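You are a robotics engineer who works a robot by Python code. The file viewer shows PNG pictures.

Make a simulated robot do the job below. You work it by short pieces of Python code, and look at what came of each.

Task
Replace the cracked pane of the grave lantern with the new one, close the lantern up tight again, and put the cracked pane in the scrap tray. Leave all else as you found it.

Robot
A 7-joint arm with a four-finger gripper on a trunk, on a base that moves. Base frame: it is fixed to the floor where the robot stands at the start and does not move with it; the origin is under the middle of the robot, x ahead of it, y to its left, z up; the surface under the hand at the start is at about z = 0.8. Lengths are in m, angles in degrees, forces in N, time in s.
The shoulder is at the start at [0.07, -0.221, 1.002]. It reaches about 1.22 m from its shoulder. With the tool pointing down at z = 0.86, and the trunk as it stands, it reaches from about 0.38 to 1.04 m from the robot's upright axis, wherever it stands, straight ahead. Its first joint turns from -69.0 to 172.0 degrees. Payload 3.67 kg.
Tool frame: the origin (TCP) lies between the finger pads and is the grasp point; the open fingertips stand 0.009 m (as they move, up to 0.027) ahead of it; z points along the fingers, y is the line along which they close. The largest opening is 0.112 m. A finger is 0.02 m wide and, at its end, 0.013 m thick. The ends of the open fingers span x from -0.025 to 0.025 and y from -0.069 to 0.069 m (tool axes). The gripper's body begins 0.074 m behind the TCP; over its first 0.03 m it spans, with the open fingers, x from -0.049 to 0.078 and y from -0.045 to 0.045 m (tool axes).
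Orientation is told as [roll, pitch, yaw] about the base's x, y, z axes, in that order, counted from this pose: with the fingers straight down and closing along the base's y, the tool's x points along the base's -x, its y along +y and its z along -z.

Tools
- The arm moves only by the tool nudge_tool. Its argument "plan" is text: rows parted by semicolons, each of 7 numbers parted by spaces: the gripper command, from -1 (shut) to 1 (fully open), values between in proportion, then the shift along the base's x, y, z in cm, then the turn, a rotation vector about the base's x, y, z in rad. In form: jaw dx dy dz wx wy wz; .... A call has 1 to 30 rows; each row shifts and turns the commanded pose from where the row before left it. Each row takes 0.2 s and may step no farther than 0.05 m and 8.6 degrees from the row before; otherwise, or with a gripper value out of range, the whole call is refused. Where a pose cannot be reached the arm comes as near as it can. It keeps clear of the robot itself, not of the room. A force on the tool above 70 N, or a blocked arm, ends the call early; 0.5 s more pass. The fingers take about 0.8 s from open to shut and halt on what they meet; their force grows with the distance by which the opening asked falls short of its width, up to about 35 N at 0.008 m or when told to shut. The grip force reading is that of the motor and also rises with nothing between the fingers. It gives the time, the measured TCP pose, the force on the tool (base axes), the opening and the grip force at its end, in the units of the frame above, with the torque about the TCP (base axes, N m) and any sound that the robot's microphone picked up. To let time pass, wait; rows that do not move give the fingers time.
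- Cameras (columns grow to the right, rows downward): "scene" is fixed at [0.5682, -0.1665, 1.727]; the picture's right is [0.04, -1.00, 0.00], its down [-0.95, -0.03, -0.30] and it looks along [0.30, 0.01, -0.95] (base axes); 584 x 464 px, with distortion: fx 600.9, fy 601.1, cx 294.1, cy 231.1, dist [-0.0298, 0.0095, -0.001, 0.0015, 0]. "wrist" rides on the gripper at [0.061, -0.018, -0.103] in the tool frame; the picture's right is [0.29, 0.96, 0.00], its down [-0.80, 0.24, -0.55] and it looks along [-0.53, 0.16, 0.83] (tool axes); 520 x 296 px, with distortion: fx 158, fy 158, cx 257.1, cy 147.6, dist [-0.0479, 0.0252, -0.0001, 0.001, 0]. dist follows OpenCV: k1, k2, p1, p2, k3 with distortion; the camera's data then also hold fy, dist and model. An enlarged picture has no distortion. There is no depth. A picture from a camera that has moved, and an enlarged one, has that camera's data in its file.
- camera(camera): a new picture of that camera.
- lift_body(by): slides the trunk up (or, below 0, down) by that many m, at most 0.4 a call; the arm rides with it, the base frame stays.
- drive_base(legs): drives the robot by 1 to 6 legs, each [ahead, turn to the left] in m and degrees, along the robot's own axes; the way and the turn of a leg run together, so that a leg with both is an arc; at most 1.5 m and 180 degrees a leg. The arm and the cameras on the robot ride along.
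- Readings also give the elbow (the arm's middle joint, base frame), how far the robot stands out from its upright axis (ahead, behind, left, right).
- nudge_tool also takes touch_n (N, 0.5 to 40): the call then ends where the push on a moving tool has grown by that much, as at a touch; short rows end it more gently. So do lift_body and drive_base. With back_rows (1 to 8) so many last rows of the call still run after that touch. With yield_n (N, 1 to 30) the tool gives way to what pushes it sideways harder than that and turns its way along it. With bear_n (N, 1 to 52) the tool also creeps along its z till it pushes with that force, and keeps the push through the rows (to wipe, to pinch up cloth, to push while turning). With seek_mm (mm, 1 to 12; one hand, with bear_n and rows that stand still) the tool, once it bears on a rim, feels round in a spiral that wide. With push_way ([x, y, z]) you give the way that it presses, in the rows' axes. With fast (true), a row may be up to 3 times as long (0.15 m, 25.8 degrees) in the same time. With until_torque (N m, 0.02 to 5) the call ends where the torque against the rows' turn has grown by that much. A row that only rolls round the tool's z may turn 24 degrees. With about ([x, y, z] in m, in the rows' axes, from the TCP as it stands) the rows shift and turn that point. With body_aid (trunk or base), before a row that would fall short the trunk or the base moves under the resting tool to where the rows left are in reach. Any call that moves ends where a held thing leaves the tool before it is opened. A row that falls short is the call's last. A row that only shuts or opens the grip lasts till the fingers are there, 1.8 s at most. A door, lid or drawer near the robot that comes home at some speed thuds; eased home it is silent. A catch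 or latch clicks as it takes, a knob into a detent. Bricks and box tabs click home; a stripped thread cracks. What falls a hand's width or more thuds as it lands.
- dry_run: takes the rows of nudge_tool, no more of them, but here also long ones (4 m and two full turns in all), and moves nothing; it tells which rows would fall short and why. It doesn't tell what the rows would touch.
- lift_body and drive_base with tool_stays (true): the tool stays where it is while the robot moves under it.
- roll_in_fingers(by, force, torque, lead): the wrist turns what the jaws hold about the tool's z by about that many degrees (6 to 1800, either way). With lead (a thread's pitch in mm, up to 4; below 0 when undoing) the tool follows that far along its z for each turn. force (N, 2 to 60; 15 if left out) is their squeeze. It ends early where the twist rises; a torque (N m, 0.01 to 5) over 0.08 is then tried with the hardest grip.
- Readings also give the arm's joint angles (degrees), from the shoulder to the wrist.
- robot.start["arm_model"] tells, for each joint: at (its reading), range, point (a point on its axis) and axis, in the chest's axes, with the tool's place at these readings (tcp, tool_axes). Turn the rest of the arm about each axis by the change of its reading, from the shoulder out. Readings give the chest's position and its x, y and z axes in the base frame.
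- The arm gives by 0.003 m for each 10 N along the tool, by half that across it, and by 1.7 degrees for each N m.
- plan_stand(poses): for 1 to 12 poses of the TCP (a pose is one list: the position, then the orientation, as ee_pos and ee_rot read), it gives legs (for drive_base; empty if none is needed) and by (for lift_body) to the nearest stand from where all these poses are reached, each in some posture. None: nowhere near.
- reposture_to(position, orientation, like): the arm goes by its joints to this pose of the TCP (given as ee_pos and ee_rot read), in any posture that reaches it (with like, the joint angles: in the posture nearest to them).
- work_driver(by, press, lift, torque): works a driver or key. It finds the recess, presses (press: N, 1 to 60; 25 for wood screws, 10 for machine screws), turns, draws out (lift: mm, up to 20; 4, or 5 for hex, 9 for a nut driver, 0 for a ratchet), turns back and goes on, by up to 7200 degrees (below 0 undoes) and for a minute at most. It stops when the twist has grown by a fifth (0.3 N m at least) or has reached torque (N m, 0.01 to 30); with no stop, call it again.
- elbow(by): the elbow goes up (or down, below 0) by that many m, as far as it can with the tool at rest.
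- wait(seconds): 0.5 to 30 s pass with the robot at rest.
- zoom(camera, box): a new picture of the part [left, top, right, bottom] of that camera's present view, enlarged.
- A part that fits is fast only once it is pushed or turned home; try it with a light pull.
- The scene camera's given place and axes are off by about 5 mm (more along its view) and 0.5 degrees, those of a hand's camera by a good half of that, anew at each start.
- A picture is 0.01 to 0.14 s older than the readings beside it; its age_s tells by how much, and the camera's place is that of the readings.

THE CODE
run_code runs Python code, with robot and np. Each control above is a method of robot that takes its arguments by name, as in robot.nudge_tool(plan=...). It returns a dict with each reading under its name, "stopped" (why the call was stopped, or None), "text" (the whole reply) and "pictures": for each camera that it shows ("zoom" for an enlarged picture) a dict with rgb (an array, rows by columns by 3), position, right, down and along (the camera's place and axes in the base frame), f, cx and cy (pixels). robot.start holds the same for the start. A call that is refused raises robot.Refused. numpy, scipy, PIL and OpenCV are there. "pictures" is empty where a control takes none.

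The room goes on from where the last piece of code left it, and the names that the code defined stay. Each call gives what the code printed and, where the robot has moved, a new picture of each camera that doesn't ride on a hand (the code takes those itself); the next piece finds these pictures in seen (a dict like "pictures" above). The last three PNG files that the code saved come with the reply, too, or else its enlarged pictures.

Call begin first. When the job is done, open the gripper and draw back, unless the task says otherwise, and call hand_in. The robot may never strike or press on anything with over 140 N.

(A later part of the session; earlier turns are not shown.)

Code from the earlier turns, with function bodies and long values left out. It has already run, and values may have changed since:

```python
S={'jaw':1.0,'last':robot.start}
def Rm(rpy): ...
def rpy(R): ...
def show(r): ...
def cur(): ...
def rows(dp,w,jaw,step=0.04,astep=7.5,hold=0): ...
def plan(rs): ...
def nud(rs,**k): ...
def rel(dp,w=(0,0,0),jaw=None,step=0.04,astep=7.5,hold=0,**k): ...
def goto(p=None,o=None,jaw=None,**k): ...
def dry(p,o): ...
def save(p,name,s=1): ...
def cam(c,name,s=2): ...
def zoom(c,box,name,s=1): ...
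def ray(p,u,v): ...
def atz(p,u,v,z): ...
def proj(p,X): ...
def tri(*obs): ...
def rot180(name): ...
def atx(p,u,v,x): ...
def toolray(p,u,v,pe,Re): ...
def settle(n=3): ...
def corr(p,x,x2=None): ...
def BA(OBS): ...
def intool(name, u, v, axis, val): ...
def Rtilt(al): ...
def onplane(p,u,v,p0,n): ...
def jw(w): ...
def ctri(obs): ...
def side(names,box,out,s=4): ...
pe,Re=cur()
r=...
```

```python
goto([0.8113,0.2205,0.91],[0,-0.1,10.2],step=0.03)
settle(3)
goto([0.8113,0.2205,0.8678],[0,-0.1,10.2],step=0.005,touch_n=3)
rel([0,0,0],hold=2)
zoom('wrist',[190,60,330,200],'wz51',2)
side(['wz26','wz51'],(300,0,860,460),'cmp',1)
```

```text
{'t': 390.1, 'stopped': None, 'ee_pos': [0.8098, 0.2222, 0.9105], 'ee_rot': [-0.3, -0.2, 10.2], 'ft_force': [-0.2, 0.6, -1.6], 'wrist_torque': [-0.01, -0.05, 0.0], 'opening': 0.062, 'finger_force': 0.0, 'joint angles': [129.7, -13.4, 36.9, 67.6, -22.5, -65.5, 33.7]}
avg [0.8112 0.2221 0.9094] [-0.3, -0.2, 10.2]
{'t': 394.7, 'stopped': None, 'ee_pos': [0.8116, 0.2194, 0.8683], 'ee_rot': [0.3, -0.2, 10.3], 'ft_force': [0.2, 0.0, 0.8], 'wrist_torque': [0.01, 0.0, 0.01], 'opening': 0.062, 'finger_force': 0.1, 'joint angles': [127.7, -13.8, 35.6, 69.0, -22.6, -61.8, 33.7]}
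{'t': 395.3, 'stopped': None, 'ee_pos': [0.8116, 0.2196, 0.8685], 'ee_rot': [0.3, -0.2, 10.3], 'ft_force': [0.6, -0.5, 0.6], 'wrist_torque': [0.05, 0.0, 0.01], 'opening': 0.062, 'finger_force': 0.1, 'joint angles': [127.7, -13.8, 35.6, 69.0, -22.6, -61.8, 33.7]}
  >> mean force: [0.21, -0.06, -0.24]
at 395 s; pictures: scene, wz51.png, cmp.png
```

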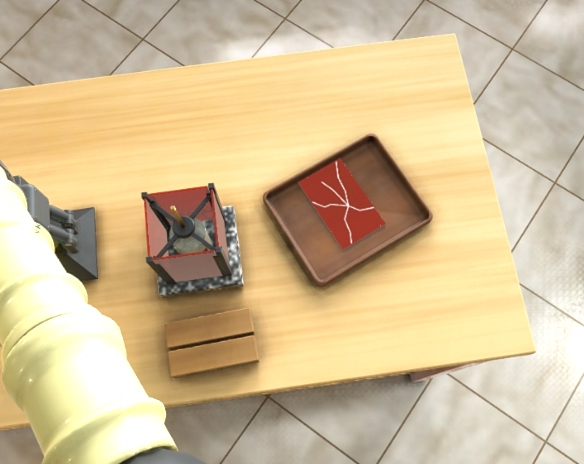

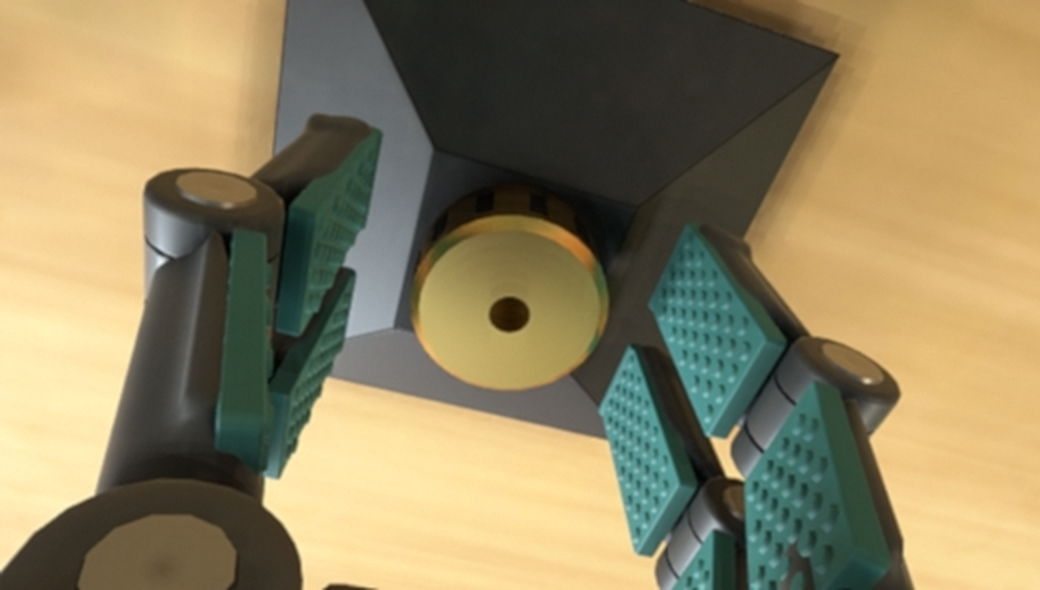

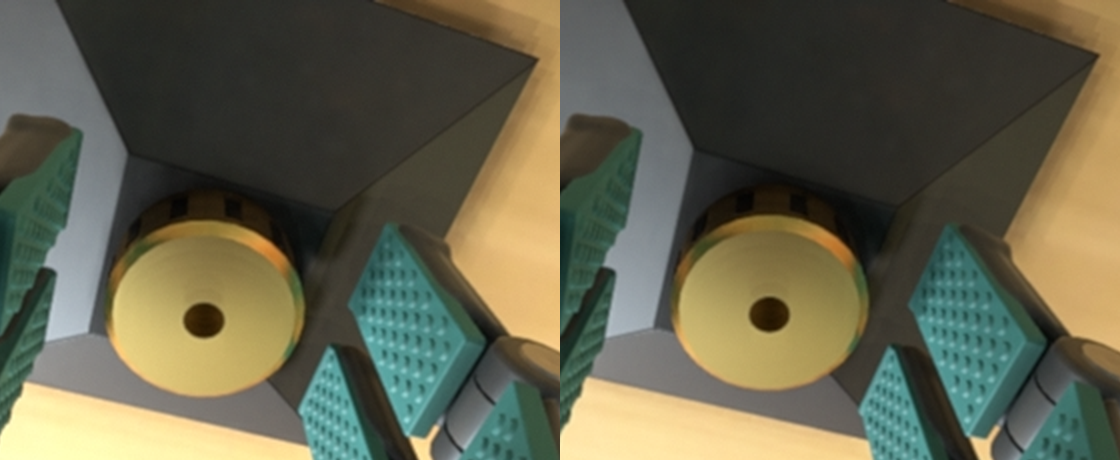

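```python
rel([-0.0006,0.0006,-0.0005],jaw=-0.15,hold=2)
rel([0,0,0],jaw=-0.34,hold=3)
rel([0,0,0],jaw=-0.5,hold=4)
rel([0,0,0.02],step=0.005)
zoom('wrist',[190,60,330,200],'wz52',2)
side(['wz25','wz52'],(300,0,860,460),'cmp',1)
goto([0.81,0.22,1.125],step=0.025)
goto([0.8131,-0.0032,1.125],[0,-0.1,10.2],step=0.02)
settle(4)
cam('wrist','w53')
```

```text
{'t': 396.3, 'stopped': None, 'ee_pos': [0.8116, 0.2202, 0.869], 'ee_rot': [0.4, -0.2, 10.2], 'ft_force': [-0.7, -0.3, 0.1], 'wrist_torque': [0.0, -0.02, 0.02], 'opening': 0.0479, 'finger_force': 0.1, 'joint angles': [127.7, -13.9, 35.6, 69.0, -22.5, -61.7, 33.7]}
  >> mean force: [0.14, -0.27, -0.01]
{'t': 397.5, 'stopped': None, 'ee_pos': [0.8091, 0.2194, 0.8687], 'ee_rot': [0.4, -0.2, 10.2], 'ft_force': [-0.1, -0.1, 1.1], 'wrist_torque': [0.0, -0.03, 0.02], 'opening': 0.0367, 'finger_force': 0.1, 'joint angles': [127.8, -13.9, 35.6, 69.2, -22.5, -61.7, 33.8]}
  >> mean force: [-0.13, 0.08, -0.03]
{'t': 398.9, 'stopped': None, 'ee_pos': [0.8093, 0.2194, 0.8686], 'ee_rot': [0.4, -0.2, 10.2], 'ft_force': [0.0, 0.8, 0.7], 'wrist_torque': [-0.02, 0.0, -0.02], 'opening': 0.0357, 'finger_force': 34.5, 'joint angles': [127.7, -13.9, 35.6, 69.1, -22.5, -61.7, 33.7]}
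  >> mean force: [-0.16, 0.02, 0.57]
{'t': 400.2, 'stopped': None, 'ee_pos': [0.8113, 0.221, 0.8868], 'ee_rot': [0.4, -0.2, 10.1], 'ft_force': [-0.3, -0.9, -2.2], 'wrist_torque': [0.01, 0.02, 0.02], 'opening': 0.0357, 'finger_force': 34.3, 'joint angles': [128.6, -13.3, 36.6, 68.5, -22.9, -63.5, 33.9]}
{'t': 402.6, 'stopped': None, 'ee_pos': [0.809, 0.2212, 1.1241], 'ee_rot': [0.4, -0.2, 10.2], 'ft_force': [0.6, 0.0, -0.8], 'wrist_torque': [0.0, 0.03, 0.01], 'opening': 0.0357, 'finger_force': 34.4, 'joint angles': [136.9, -12.7, 41.0, 53.6, -19.0, -85.2, 30.2]}
{'t': 405.6, 'stopped': None, 'ee_pos': [0.8135, -0.0047, 1.1271], 'ee_rot': [-0.1, -0.1, 10.2], 'ft_force': [0.2, -0.2, -1.9], 'wrist_torque': [0.01, 0.03, 0.0], 'opening': 0.0357, 'finger_force': 34.1, 'joint angles': [143.8, 5.3, 35.6, 73.1, -24.5, -79.3, 22.3]}
avg [ 0.8138 -0.0056  1.1273] [-0.1, -0.1, 10.2]
at 409 s; pictures: scene, wz52.png, cmp.png, w53.png
```

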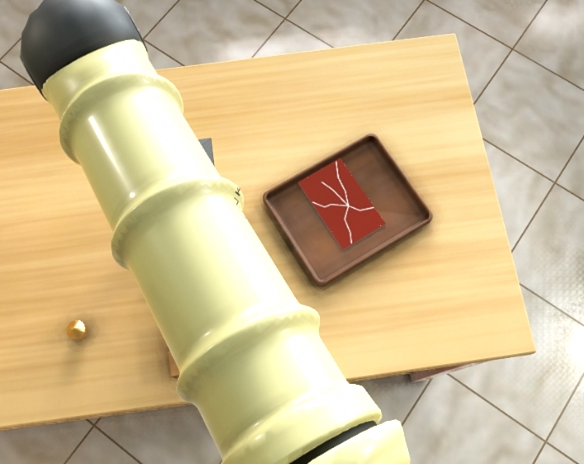

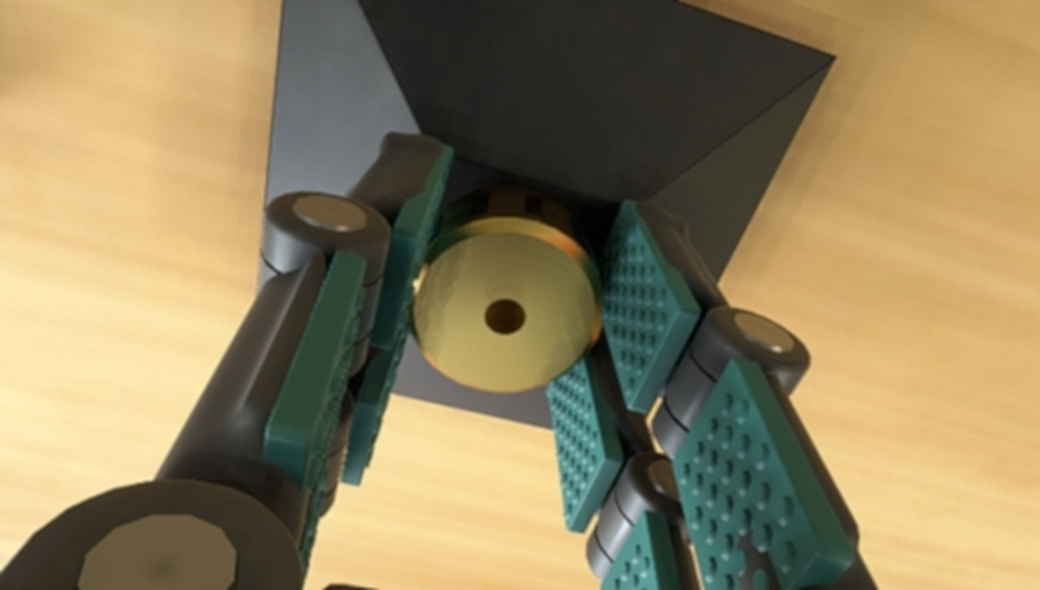

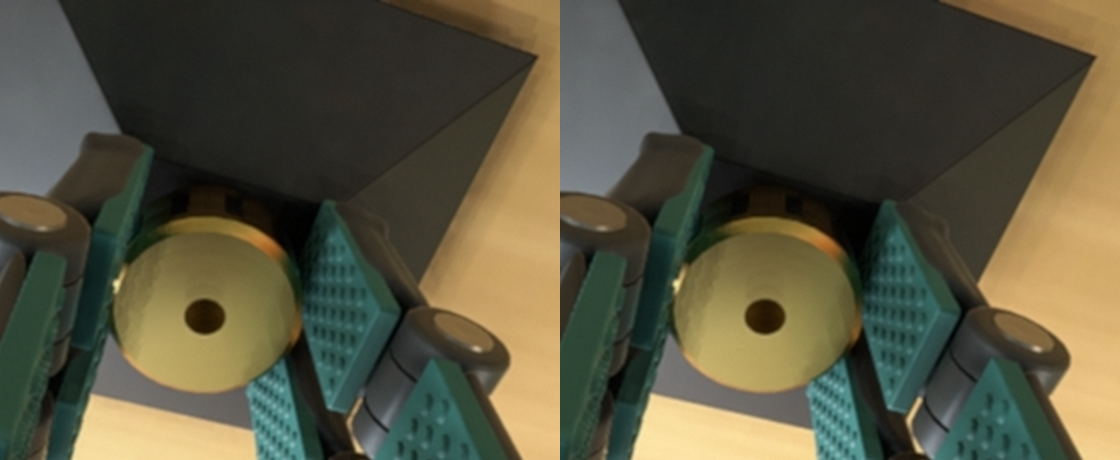

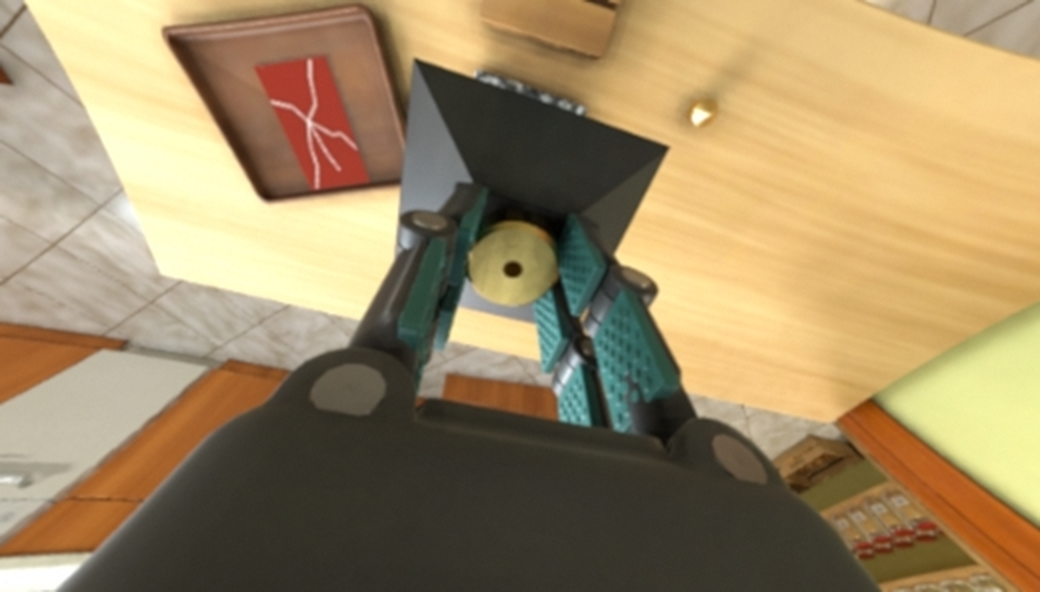

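```python
rel([-0.0008,0.0024,-0.025],step=0.01)
m=settle(5)
rel([(0.8130-m[0])*0.8,(-0.0031-m[1])*0.8,-0.004],hold=1)
r=rel([0,0,1.031-(m[2]-0.004)],step=0.0025,touch_n=2.5)
rel([0,0,0],hold=2)
zoom('wrist',[190,60,330,200],'wz54',2)
```

```text
{'t': 409.8, 'stopped': None, 'ee_pos': [0.8133, -0.0017, 1.1014], 'ee_rot': [-0.1, -0.1, 10.2], 'ft_force': [-0.2, 0.0, -1.6], 'wrist_torque': [0.0, 0.04, 0.02], 'opening': 0.0357, 'finger_force': 33.9, 'joint angles': [143.3, 5.0, 34.9, 75.0, -24.4, -76.7, 22.7]}
avg [ 0.8129 -0.0023  1.1019] [-0.1, -0.1, 10.2]
{'t': 414.0, 'stopped': None, 'ee_pos': [0.8132, -0.0041, 1.0991], 'ee_rot': [-0.1, -0.2, 10.2], 'ft_force': [0.4, 0.3, -1.4], 'wrist_torque': [-0.03, -0.02, -0.03], 'opening': 0.0357, 'finger_force': 34.7, 'joint angles': [143.1, 5.5, 35.3, 75.6, -25.0, -76.4, 23.0]}
{'t': 419.9, 'stopped': None, 'ee_pos': [0.8119, -0.003, 1.0306], 'ee_rot': [-0.1, -0.2, 10.2], 'ft_force': [-0.7, -0.9, -1.9], 'wrist_torque': [0.03, 0.07, 0.0], 'opening': 0.0357, 'finger_force': 33.5, 'joint angles': [140.9, 5.6, 34.1, 80.3, -26.5, -69.8, 24.5]}
{'t': 420.6, 'stopped': None, 'ee_pos': [0.8122, -0.0026, 1.0305], 'ee_rot': [-0.1, -0.2, 10.2], 'ft_force': [0.2, 0.4, -2.4], 'wrist_torque': [0.0, 0.01, -0.02], 'opening': 0.0357, 'finger_force': 34.0, 'joint angles': [140.9, 5.6, 34.1, 80.3, -26.5, -69.8, 24.4]}
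  >> mean force: [-0.05, 0.2, -1.89]
at 421 s; pictures: scene, wz54.png
```

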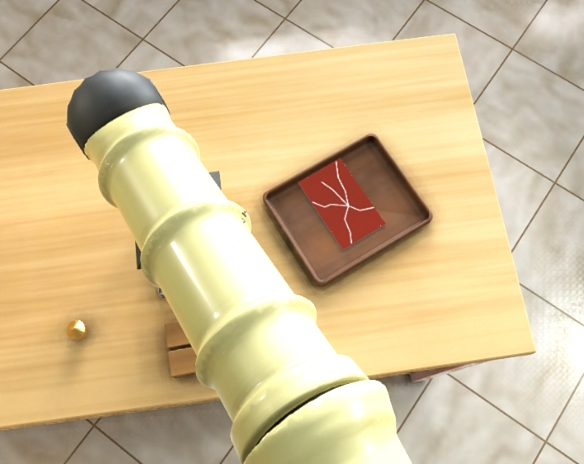

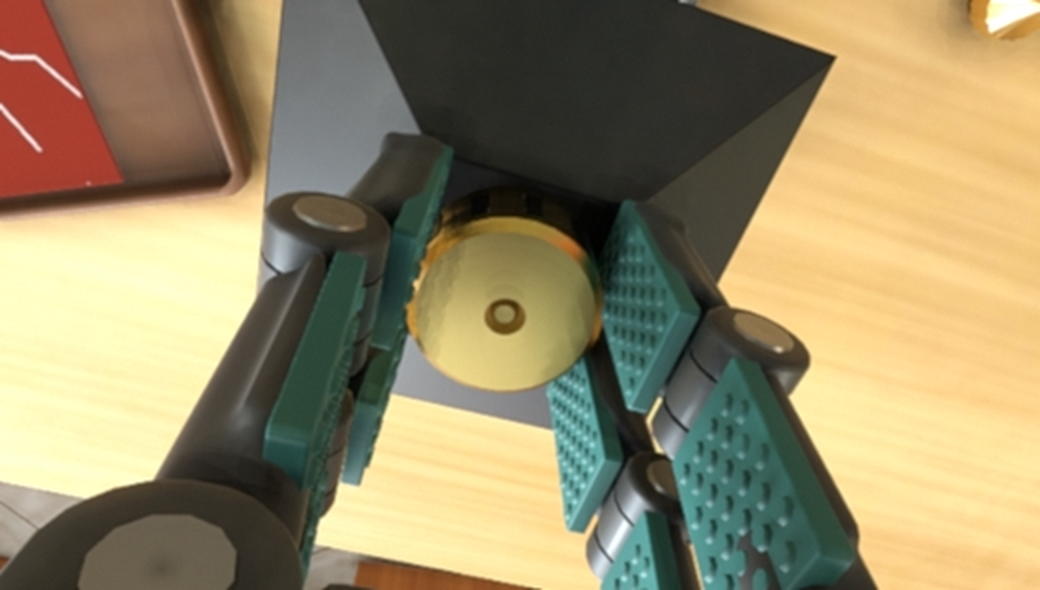

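```python
r=rel([0,0,-0.016],step=0.001,touch_n=3.5)
rel([0,0,0],hold=2)
for i in range(4):
    if S['last']['mean force'][2]>-0.3: break
    rel([0,0,-0.0006],hold=2)
zoom('wrist',[190,60,330,200],'wz55',2)
side(['wz22','wz55'],(420,240,600,400),'cmp',3)
```

```text
{'t': 423.5, 'stopped': "stopped in row 12: the force on the tool changed by as much as was asked; the commanded pose now lies on the row's line, as far along as the tool got", 'ee_pos': [0.8121, -0.0038, 1.0208], 'ee_rot': [-0.1, -0.2, 10.2], 'ft_force': [-0.4, -0.5, -2.0], 'wrist_torque': [0.04, -0.02, -0.02], 'opening': 0.0357, 'finger_force': 33.9, 'joint angles': [140.5, 5.5, 33.8, 80.7, -26.6, -68.9, 24.5]}
{'t': 424.1, 'stopped': None, 'ee_pos': [0.813, -0.0028, 1.0217], 'ee_rot': [-0.1, -0.2, 10.2], 'ft_force': [-0.2, -0.1, -1.6], 'wrist_torque': [0.02, -0.02, -0.04], 'opening': 0.0357, 'finger_force': 34.2, 'joint angles': [140.6, 5.5, 33.8, 80.8, -26.5, -68.9, 24.5]}
  >> mean force: [-0.11, -0.1, -1.56]
{'t': 424.8, 'stopped': None, 'ee_pos': [0.8132, -0.0029, 1.0214], 'ee_rot': [0.0, -0.3, 10.2], 'ft_force': [0.9, 0.0, -0.5], 'wrist_torque': [0.08, -0.01, 0.04], 'opening': 0.0357, 'finger_force': 33.9, 'joint angles': [140.5, 5.6, 33.8, 80.8, -26.5, -68.8, 24.5]}
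  >> mean force: [0.12, 0.54, -0.81]
{'t': 425.5, 'stopped': None, 'ee_pos': [0.8132, -0.0029, 1.0214], 'ee_rot': [0.0, -0.3, 10.2], 'ft_force': [-0.4, 0.0, -1.1], 'wrist_torque': [0.1, 0.03, 0.03], 'opening': 0.0357, 'finger_force': 33.6, 'joint angles': [140.5, 5.6, 33.8, 80.8, -26.5, -68.8, 24.5]}
  >> mean force: [-0.78, 0.57, -0.18]
at 426 s; pictures: scene, wz55.png, cmp.png
```

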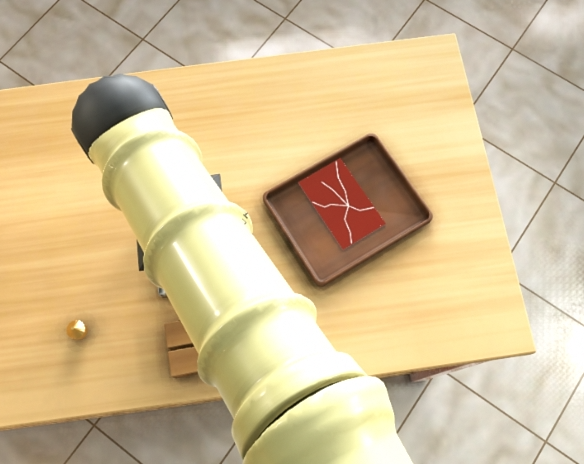

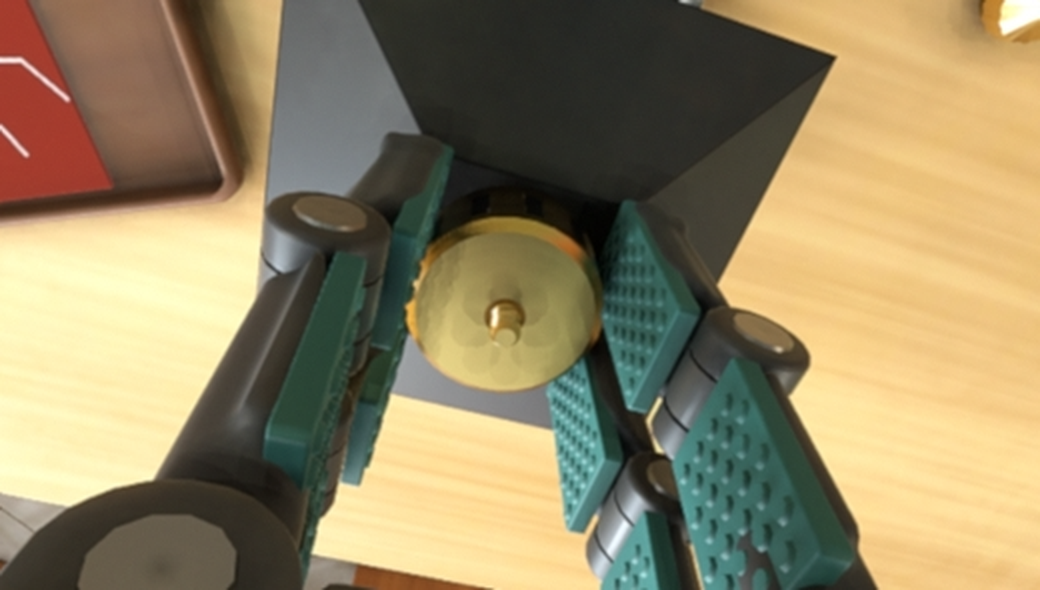

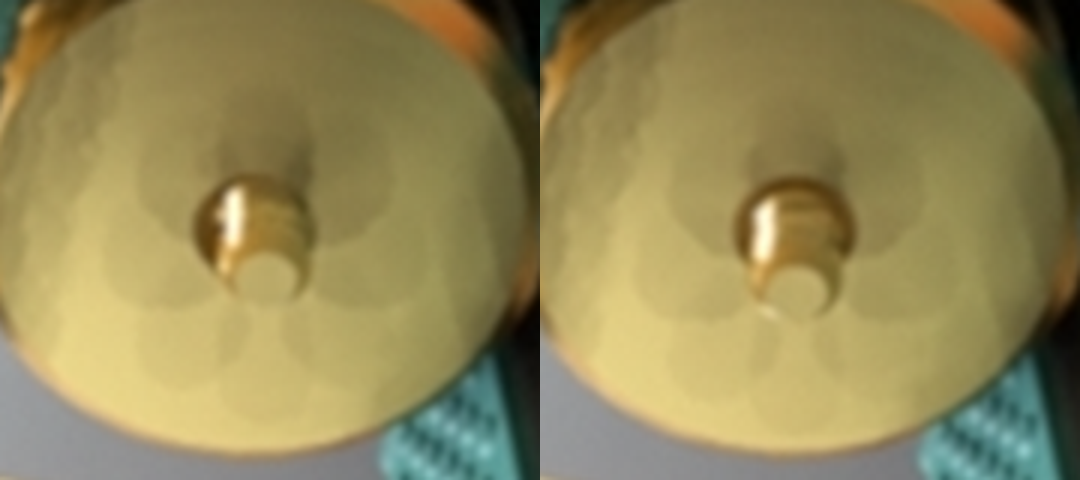

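```python
rel([0,0,0],jaw=-0.33,hold=2)
rel([0,0,0],jaw=0.1,hold=2)
zoom('wrist',[190,60,330,200],'wz56',2)
rel([0,0,0.06],step=0.02)
goto([0.6816,0.170,1.07],[-0.1,0.1,10.1],jaw=-0.1)
zoom('scene',[135,170,235,280],'z18',2)
goto([0.6816,0.170,0.888],[-0.1,0.1,10.1],step=0.03)
settle(3)
goto([0.6816,0.170,0.8295],[-0.1,0.1,10.1],step=0.005,touch_n=3)
rel([0,0,0],hold=2)
zoom('wrist',[190,60,330,200],'wz57',2)
side(['wz18','wz57'],(400,200,620,420),'cmp',2)
```

```text
{'t': 426.6, 'stopped': None, 'ee_pos': [0.812, -0.0034, 1.0198], 'ee_rot': [-0.3, -0.1, 10.2], 'ft_force': [-1.4, 0.1, 0.2], 'wrist_torque': [0.02, 0.01, -0.01], 'opening': 0.0375, 'finger_force': 0.2, 'joint angles': [140.5, 5.3, 33.7, 80.8, -26.6, -68.9, 24.6]}
  >> mean force: [0.02, 0.11, 0.09]
{'t': 427.5, 'stopped': None, 'ee_pos': [0.8116, -0.0036, 1.0204], 'ee_rot': [-0.3, -0.1, 10.2], 'ft_force': [0.1, -0.1, -0.5], 'wrist_torque': [0.0, 0.0, 0.0], 'opening': 0.0614, 'finger_force': 0.1, 'joint angles': [140.5, 5.4, 33.7, 80.8, -26.6, -69.0, 24.5]}
  >> mean force: [-0.5, 0.02, -0.19]
{'t': 428.6, 'stopped': None, 'ee_pos': [0.8118, -0.003, 1.0791], 'ee_rot': [-0.3, 0.0, 10.2], 'ft_force': [-0.3, -0.1, 0.2], 'wrist_torque': [-0.05, 0.01, 0.0], 'opening': 0.0614, 'finger_force': 0.1, 'joint angles': [142.7, 5.0, 34.3, 76.8, -24.8, -74.5, 23.0]}
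{'t': 430.3, 'stopped': None, 'ee_pos': [0.682, 0.1699, 1.0711], 'ee_rot': [-0.3, 0.0, 10.2], 'ft_force': [0.3, -0.6, -0.2], 'wrist_torque': [0.0, -0.02, -0.02], 'opening': 0.05, 'finger_force': 0.0, 'joint angles': [149.4, -4.7, 42.5, 85.8, -18.5, -69.1, 36.4]}
{'t': 432.3, 'stopped': None, 'ee_pos': [0.6831, 0.1681, 0.8871], 'ee_rot': [0.2, 0.2, 10.2], 'ft_force': [0.2, -0.1, -0.2], 'wrist_torque': [0.0, -0.01, 0.0], 'opening': 0.05, 'finger_force': 0.1, 'joint angles': [141.1, -8.4, 37.7, 94.4, -21.7, -51.4, 38.8]}
avg [0.6813 0.1689 0.8868] [0.2, 0.2, 10.1]
{'t': 437.7, 'stopped': None, 'ee_pos': [0.6803, 0.1717, 0.8308], 'ee_rot': [0.2, 0.1, 10.1], 'ft_force': [0.9, 0.2, 0.6], 'wrist_torque': [0.01, 0.0, -0.05], 'opening': 0.05, 'finger_force': 0.1, 'joint angles': [137.7, -10.4, 36.0, 95.4, -23.0, -46.5, 40.0]}
{'t': 438.3, 'stopped': None, 'ee_pos': [0.6803, 0.1717, 0.8308], 'ee_rot': [0.2, 0.1, 10.1], 'ft_force': [0.5, -0.6, -0.6], 'wrist_torque': [-0.01, 0.02, -0.02], 'opening': 0.05, 'finger_force': 0.0, 'joint angles': [137.7, -10.4, 36.0, 95.4, -23.0, -46.5, 40.0]}
  >> mean force: [-0.12, -0.02, -0.17]
at 438 s; pictures: scene, z18.png, wz57.png, cmp.png
```

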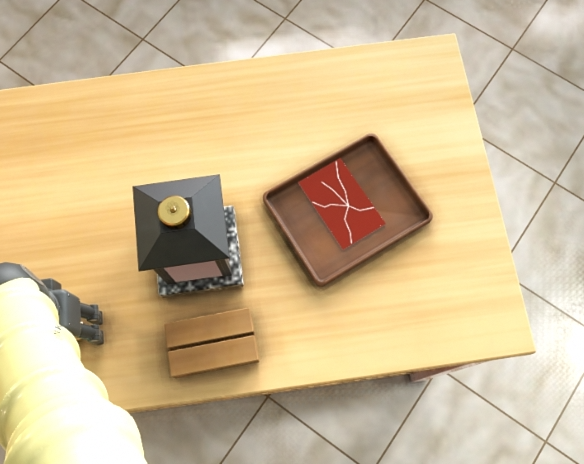

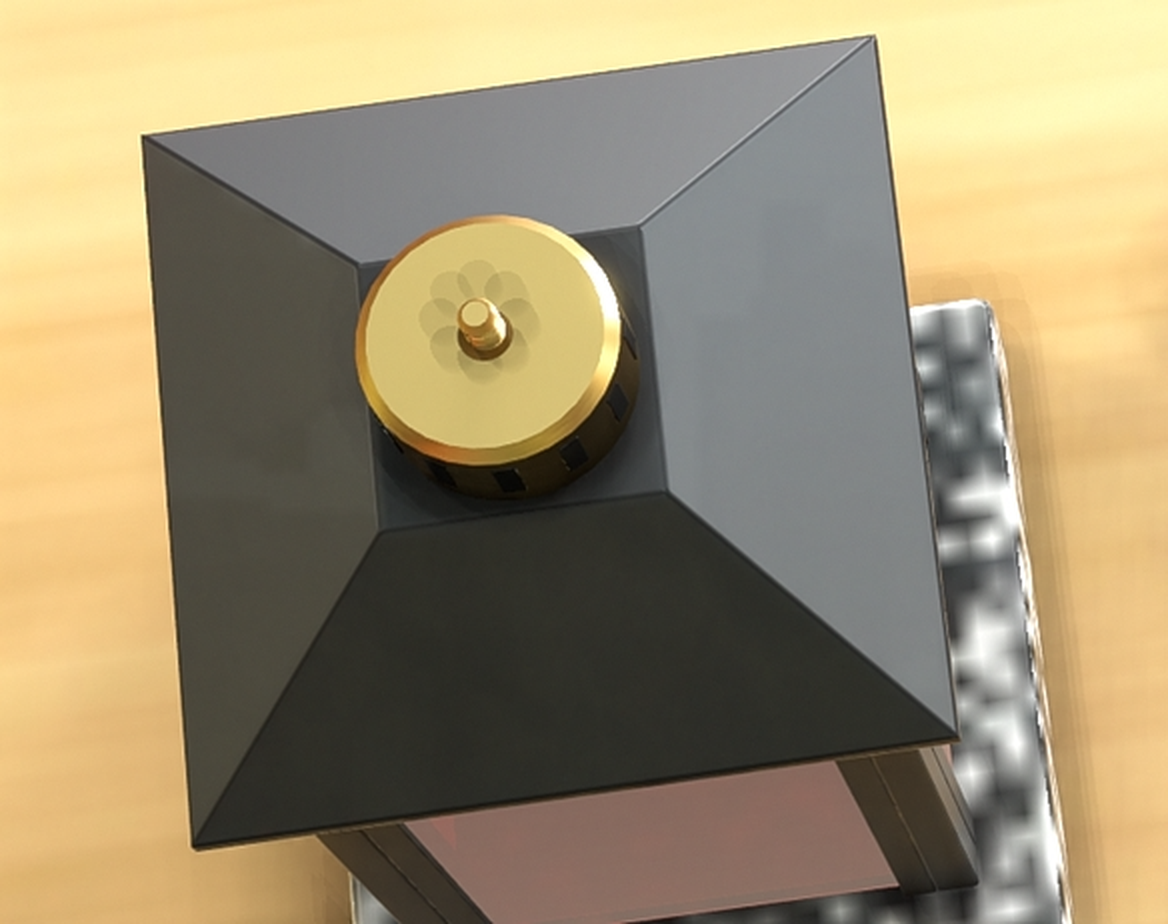

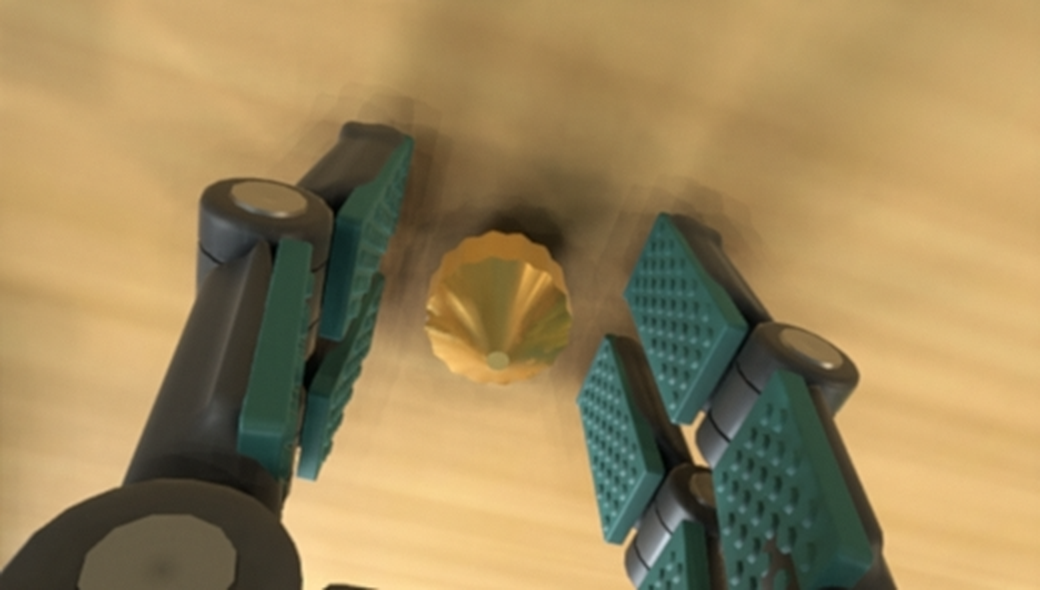

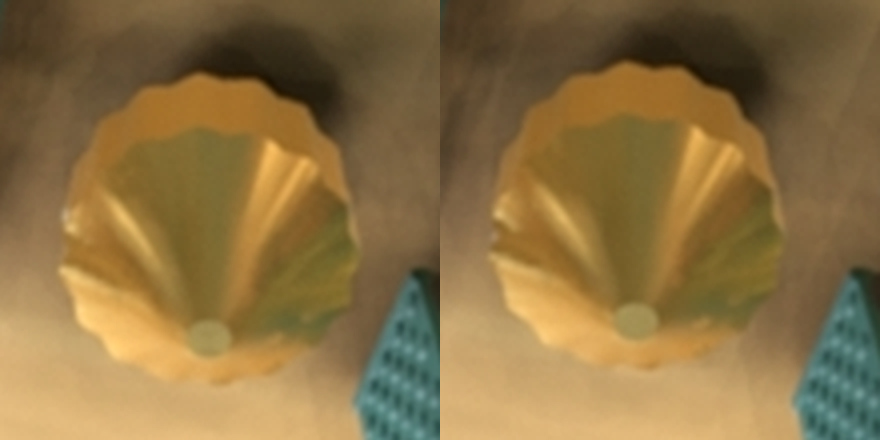

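```python
rel([0.0002,-0.0012,-0.0017],jaw=-0.35,hold=2)
rel([0,0,0],jaw=-0.5,hold=2)
rel([0,0,0],jaw=-0.68,hold=4)
rel([0,0,0.02],step=0.005)
zoom('wrist',[190,60,330,200],'wz58',2)
goto([0.69,0.17,1.10],step=0.03)
goto([0.8130,-0.0028,1.099],[-0.1,0,10.5],step=0.025)
m=settle(4)
zoom('wrist',[190,60,330,200],'wz59',2)
side(['wz16','wz59'],(400,90,620,420),'cmp',2)
```

```text
{'t': 439.0, 'stopped': None, 'ee_pos': [0.6825, 0.1682, 0.8292], 'ee_rot': [0.2, 0.1, 10.1], 'ft_force': [0.2, -0.5, -0.1], 'wrist_torque': [0.0, -0.01, -0.03], 'opening': 0.0358, 'finger_force': 0.0, 'joint angles': [137.5, -10.4, 35.9, 95.3, -23.1, -46.4, 39.9]}
  >> mean force: [-0.04, 0.01, -0.05]
{'t': 440.0, 'stopped': None, 'ee_pos': [0.6812, 0.1697, 0.8286], 'ee_rot': [0.2, 0.2, 10.1], 'ft_force': [-0.1, -0.4, 0.5], 'wrist_torque': [-0.01, 0.05, 0.0], 'opening': 0.028, 'finger_force': 0.0, 'joint angles': [137.6, -10.4, 35.9, 95.4, -23.1, -46.3, 39.9]}
  >> mean force: [0.06, -0.04, 0.1]
{'t': 441.4, 'stopped': None, 'ee_pos': [0.6817, 0.1695, 0.8286], 'ee_rot': [0.2, 0.2, 10.1], 'ft_force': [-0.4, 0.2, -1.0], 'wrist_torque': [0.04, 0.01, -0.02], 'opening': 0.0257, 'finger_force': 27.0, 'joint angles': [137.6, -10.3, 35.9, 95.4, -23.0, -46.3, 39.9]}
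  >> mean force: [0.02, -0.2, 0.0]
{'t': 442.5, 'stopped': None, 'ee_pos': [0.682, 0.1688, 0.8485], 'ee_rot': [0.3, 0.2, 10.1], 'ft_force': [0.0, 0.2, -0.4], 'wrist_torque': [0.01, 0.01, -0.01], 'opening': 0.0257, 'finger_force': 26.9, 'joint angles': [138.8, -9.7, 36.4, 95.1, -22.5, -48.0, 39.4]}
{'t': 445.5, 'stopped': None, 'ee_pos': [0.6906, 0.1676, 1.1014], 'ee_rot': [0.3, 0.2, 10.1], 'ft_force': [0.9, 0.4, -1.1], 'wrist_torque': [-0.01, -0.01, 0.03], 'opening': 0.0257, 'finger_force': 27.5, 'joint angles': [149.5, -4.1, 42.9, 82.7, -18.0, -72.5, 35.5]}
{'t': 447.7, 'stopped': None, 'ee_pos': [0.8124, -0.0019, 1.0986], 'ee_rot': [-0.4, 0.1, 10.3], 'ft_force': [-0.1, -0.3, -0.4], 'wrist_torque': [0.03, 0.01, 0.03], 'opening': 0.0257, 'finger_force': 27.1, 'joint angles': [143.0, 4.8, 34.8, 75.0, -24.4, -76.7, 22.7]}
avg [ 0.8126 -0.0006  1.0968] [-0.6, -0.1, 10.3]
at 451 s; pictures: scene, wz58.png, wz59.png, cmp.png
```

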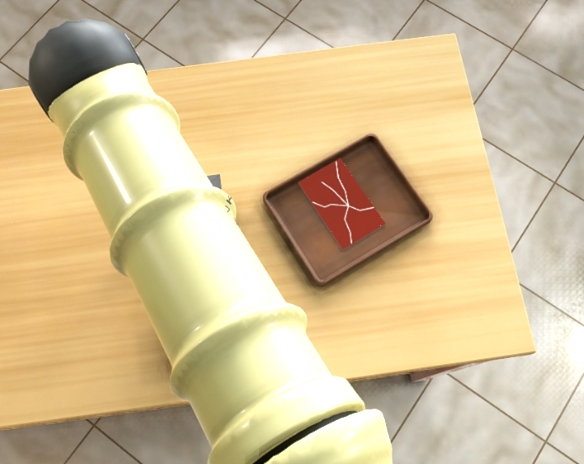

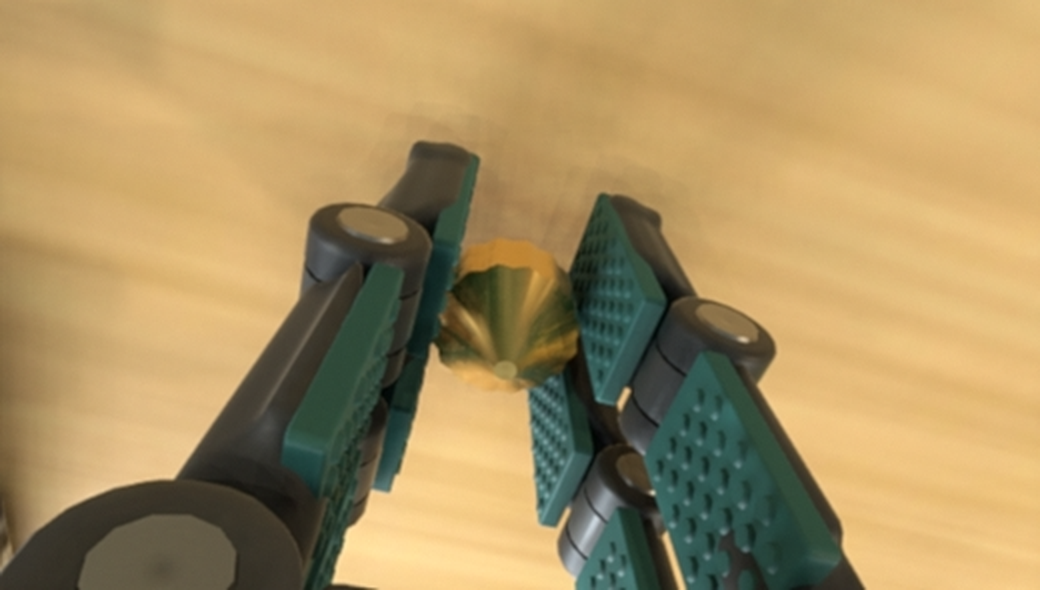

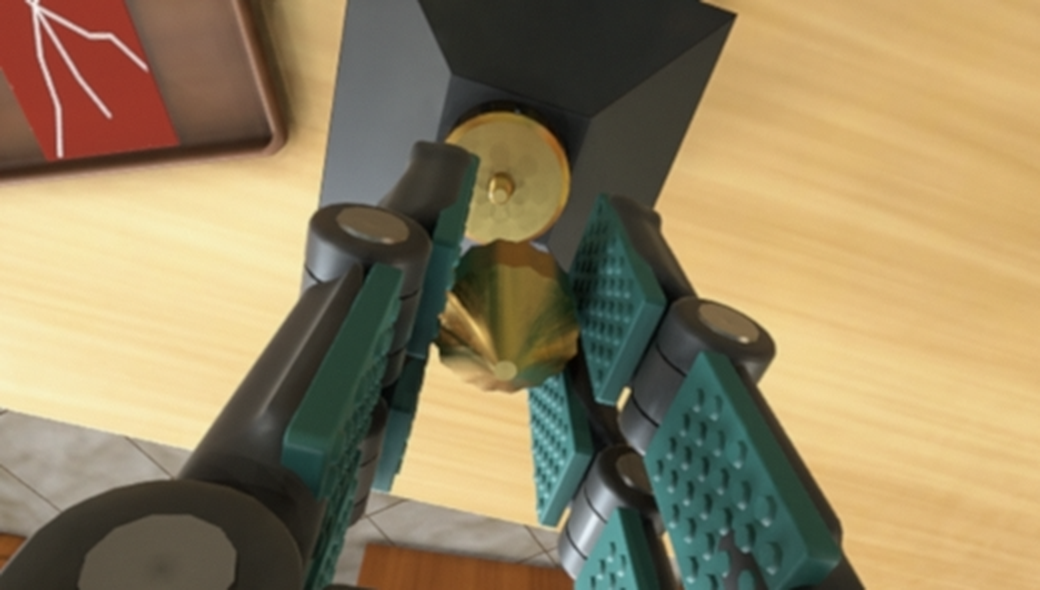

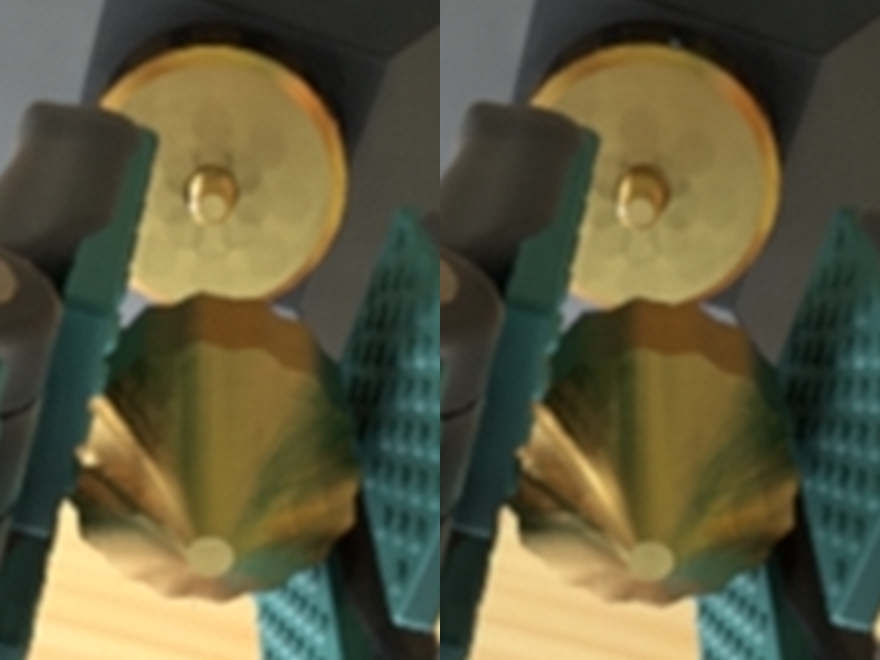

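```python
rel([0.0004,-0.0022,1.0638-m[2]],[np.radians(0.5),0,0],step=0.01,hold=2)
m=settle(3)
zoom('wrist',[190,70,330,210],'wz60',2)
side(['wz15','wz60'],(420,90,600,360),'cmp',3)
```

```text
{'t': 452.3, 'stopped': None, 'ee_pos': [0.8144, -0.0027, 1.0633], 'ee_rot': [-0.2, -0.2, 10.3], 'ft_force': [-0.2, 0.0, -1.2], 'wrist_torque': [-0.03, 0.0, -0.02], 'opening': 0.0257, 'finger_force': 27.2, 'joint angles': [141.9, 5.4, 34.7, 77.8, -25.8, -73.1, 23.9]}
  >> mean force: [0.12, 0.55, -0.82]
avg [ 0.8134 -0.0024  1.0634] [-0.2, -0.2, 10.3]
at 455 s; pictures: scene, wz60.png, cmp.png
```

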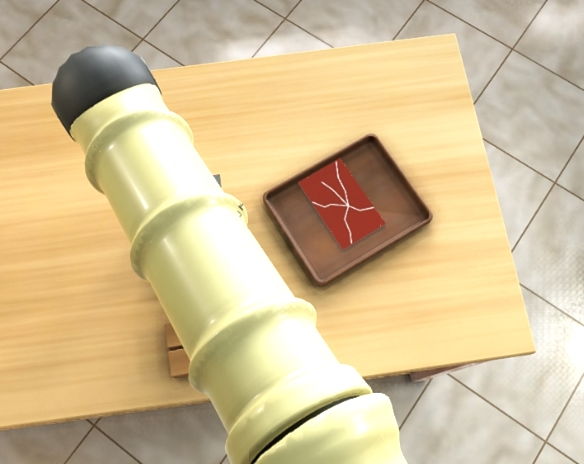

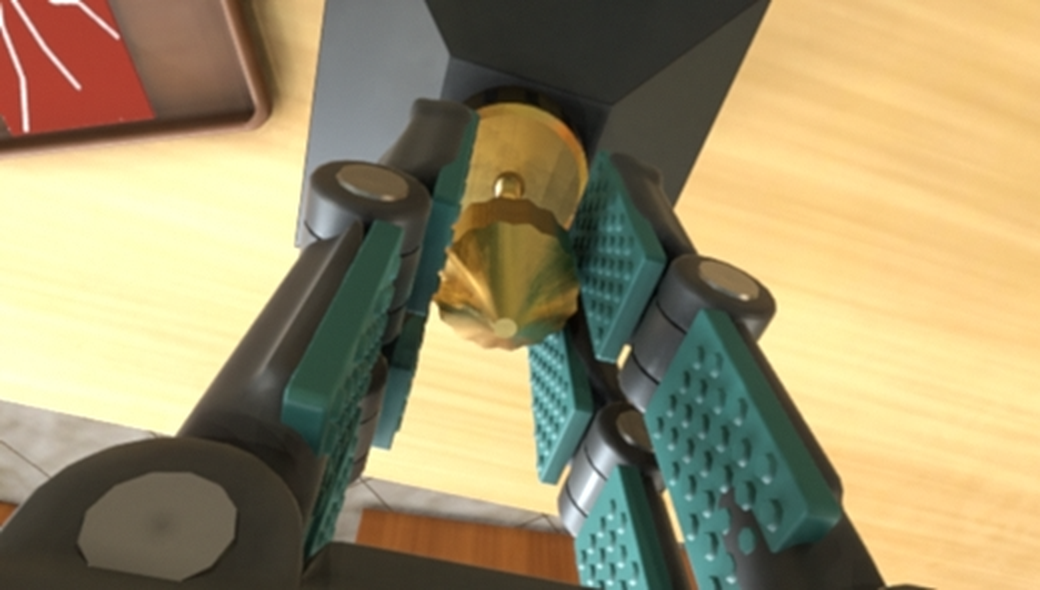

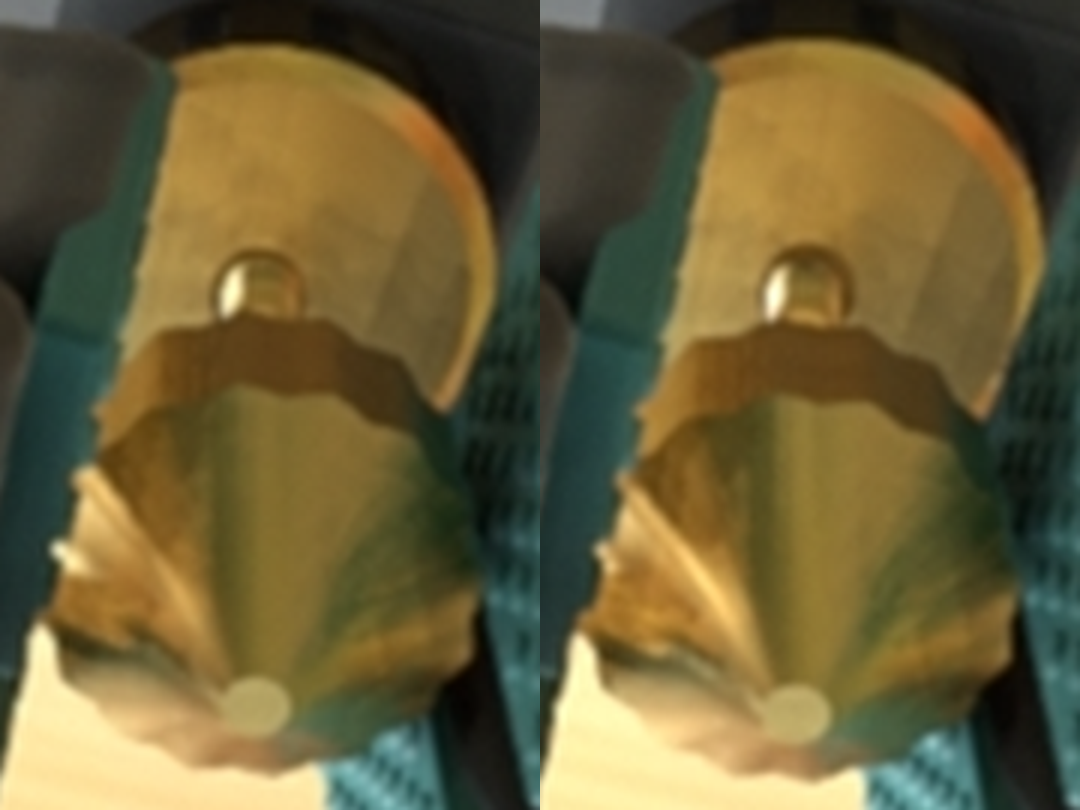

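```python
r=rel([-0.0003,0,-0.026],step=0.001,touch_n=2.5)
rel([0,0,0],hold=2)
zoom('wrist',[190,70,330,210],'wz61',2)
```

```text
{'t': 460.0, 'stopped': "stopped in row 23: the force on the tool changed by as much as was asked; the commanded pose now lies on the row's line, as far along as the tool got", 'ee_pos': [0.8133, -0.0033, 1.0424], 'ee_rot': [-0.1, -0.1, 10.3], 'ft_force': [-1.3, 0.1, -2.4], 'wrist_torque': [0.03, 0.06, 0.03], 'opening': 0.0257, 'finger_force': 27.5, 'joint angles': [141.4, 5.3, 34.0, 79.4, -25.9, -70.9, 24.0]}
{'t': 460.7, 'stopped': None, 'ee_pos': [0.8133, -0.0033, 1.0424], 'ee_rot': [-0.1, -0.1, 10.2], 'ft_force': [-1.1, 0.2, -2.1], 'wrist_torque': [0.02, 0.05, 0.03], 'opening': 0.0257, 'finger_force': 27.3, 'joint angles': [141.4, 5.3, 34.0, 79.4, -25.8, -70.9, 24.0]}
  >> mean force: [-1.37, 0.78, -2.63]
at 461 s; pictures: scene, wz61.png
```

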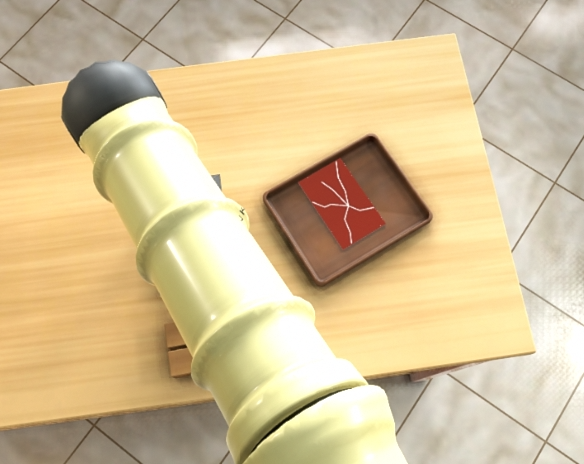

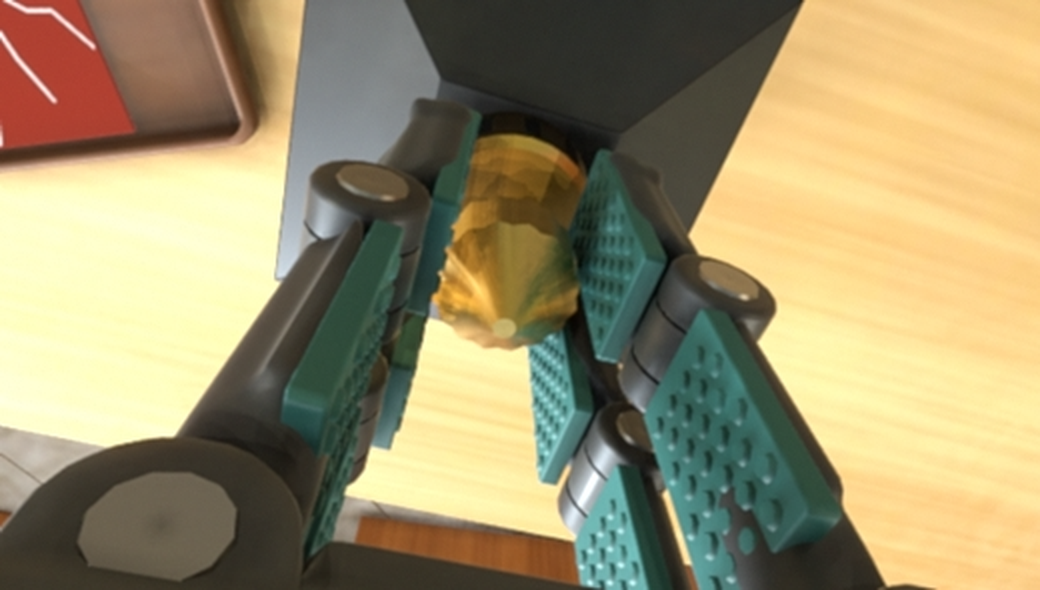

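```python
rel([-0.0003,0.0001,-0.0015],hold=2)
for i in range(3):
    r=rel([0,0,-0.0001],[0,0,np.radians(-35)],astep=7,hold=2,until_torque=0.15)
    if r['stopped']: break
zoom('wrist',[190,70,330,210],'wz62',2)
```

```text
{'t': 461.4, 'stopped': None, 'ee_pos': [0.8133, -0.0033, 1.0423], 'ee_rot': [-0.1, -0.2, 10.2], 'ft_force': [0.0, 1.1, 2.6], 'wrist_torque': [0.05, 0.07, 0.0], 'opening': 0.0257, 'finger_force': 26.7, 'joint angles': [141.3, 5.3, 33.9, 79.4, -25.8, -70.8, 24.0]}
  >> mean force: [-0.66, 0.7, 2.48]
{'t': 462.9, 'stopped': None, 'ee_pos': [0.8133, -0.0034, 1.0422], 'ee_rot': [-0.1, -0.1, -24.8], 'ft_force': [-0.3, -0.2, 3.1], 'wrist_torque': [-0.01, -0.03, 0.04], 'opening': 0.0257, 'finger_force': 27.3, 'joint angles': [144.2, 0.4, 26.4, 79.3, -16.7, -68.7, 52.8]}
  >> mean force: [-0.21, -0.28, 2.7]
{'t': 464.4, 'stopped': None, 'ee_pos': [0.8133, -0.0035, 1.0422], 'ee_rot': [-0.1, 0.0, -59.5], 'ft_force': [-0.9, 1.7, 2.9], 'wrist_torque': [-0.06, 0.04, 0.04], 'opening': 0.0257, 'finger_force': 26.8, 'joint angles': [146.4, -5.1, 18.8, 79.3, -6.8, -67.5, 80.6]}
  >> mean force: [-0.81, 0.4, 2.98]
{'t': 465.9, 'stopped': None, 'ee_pos': [0.8132, -0.0035, 1.042], 'ee_rot': [-0.2, -0.1, -94.7], 'ft_force': [-0.2, -0.7, 2.4], 'wrist_torque': [0.02, 0.02, -0.01], 'opening': 0.0257, 'finger_force': 27.2, 'joint angles': [148.0, -10.9, 11.4, 79.3, 3.1, -67.3, 108.9]}
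  >> mean force: [-0.41, 0.41, 2.71]
at 466 s; pictures: scene, wz62.png
```

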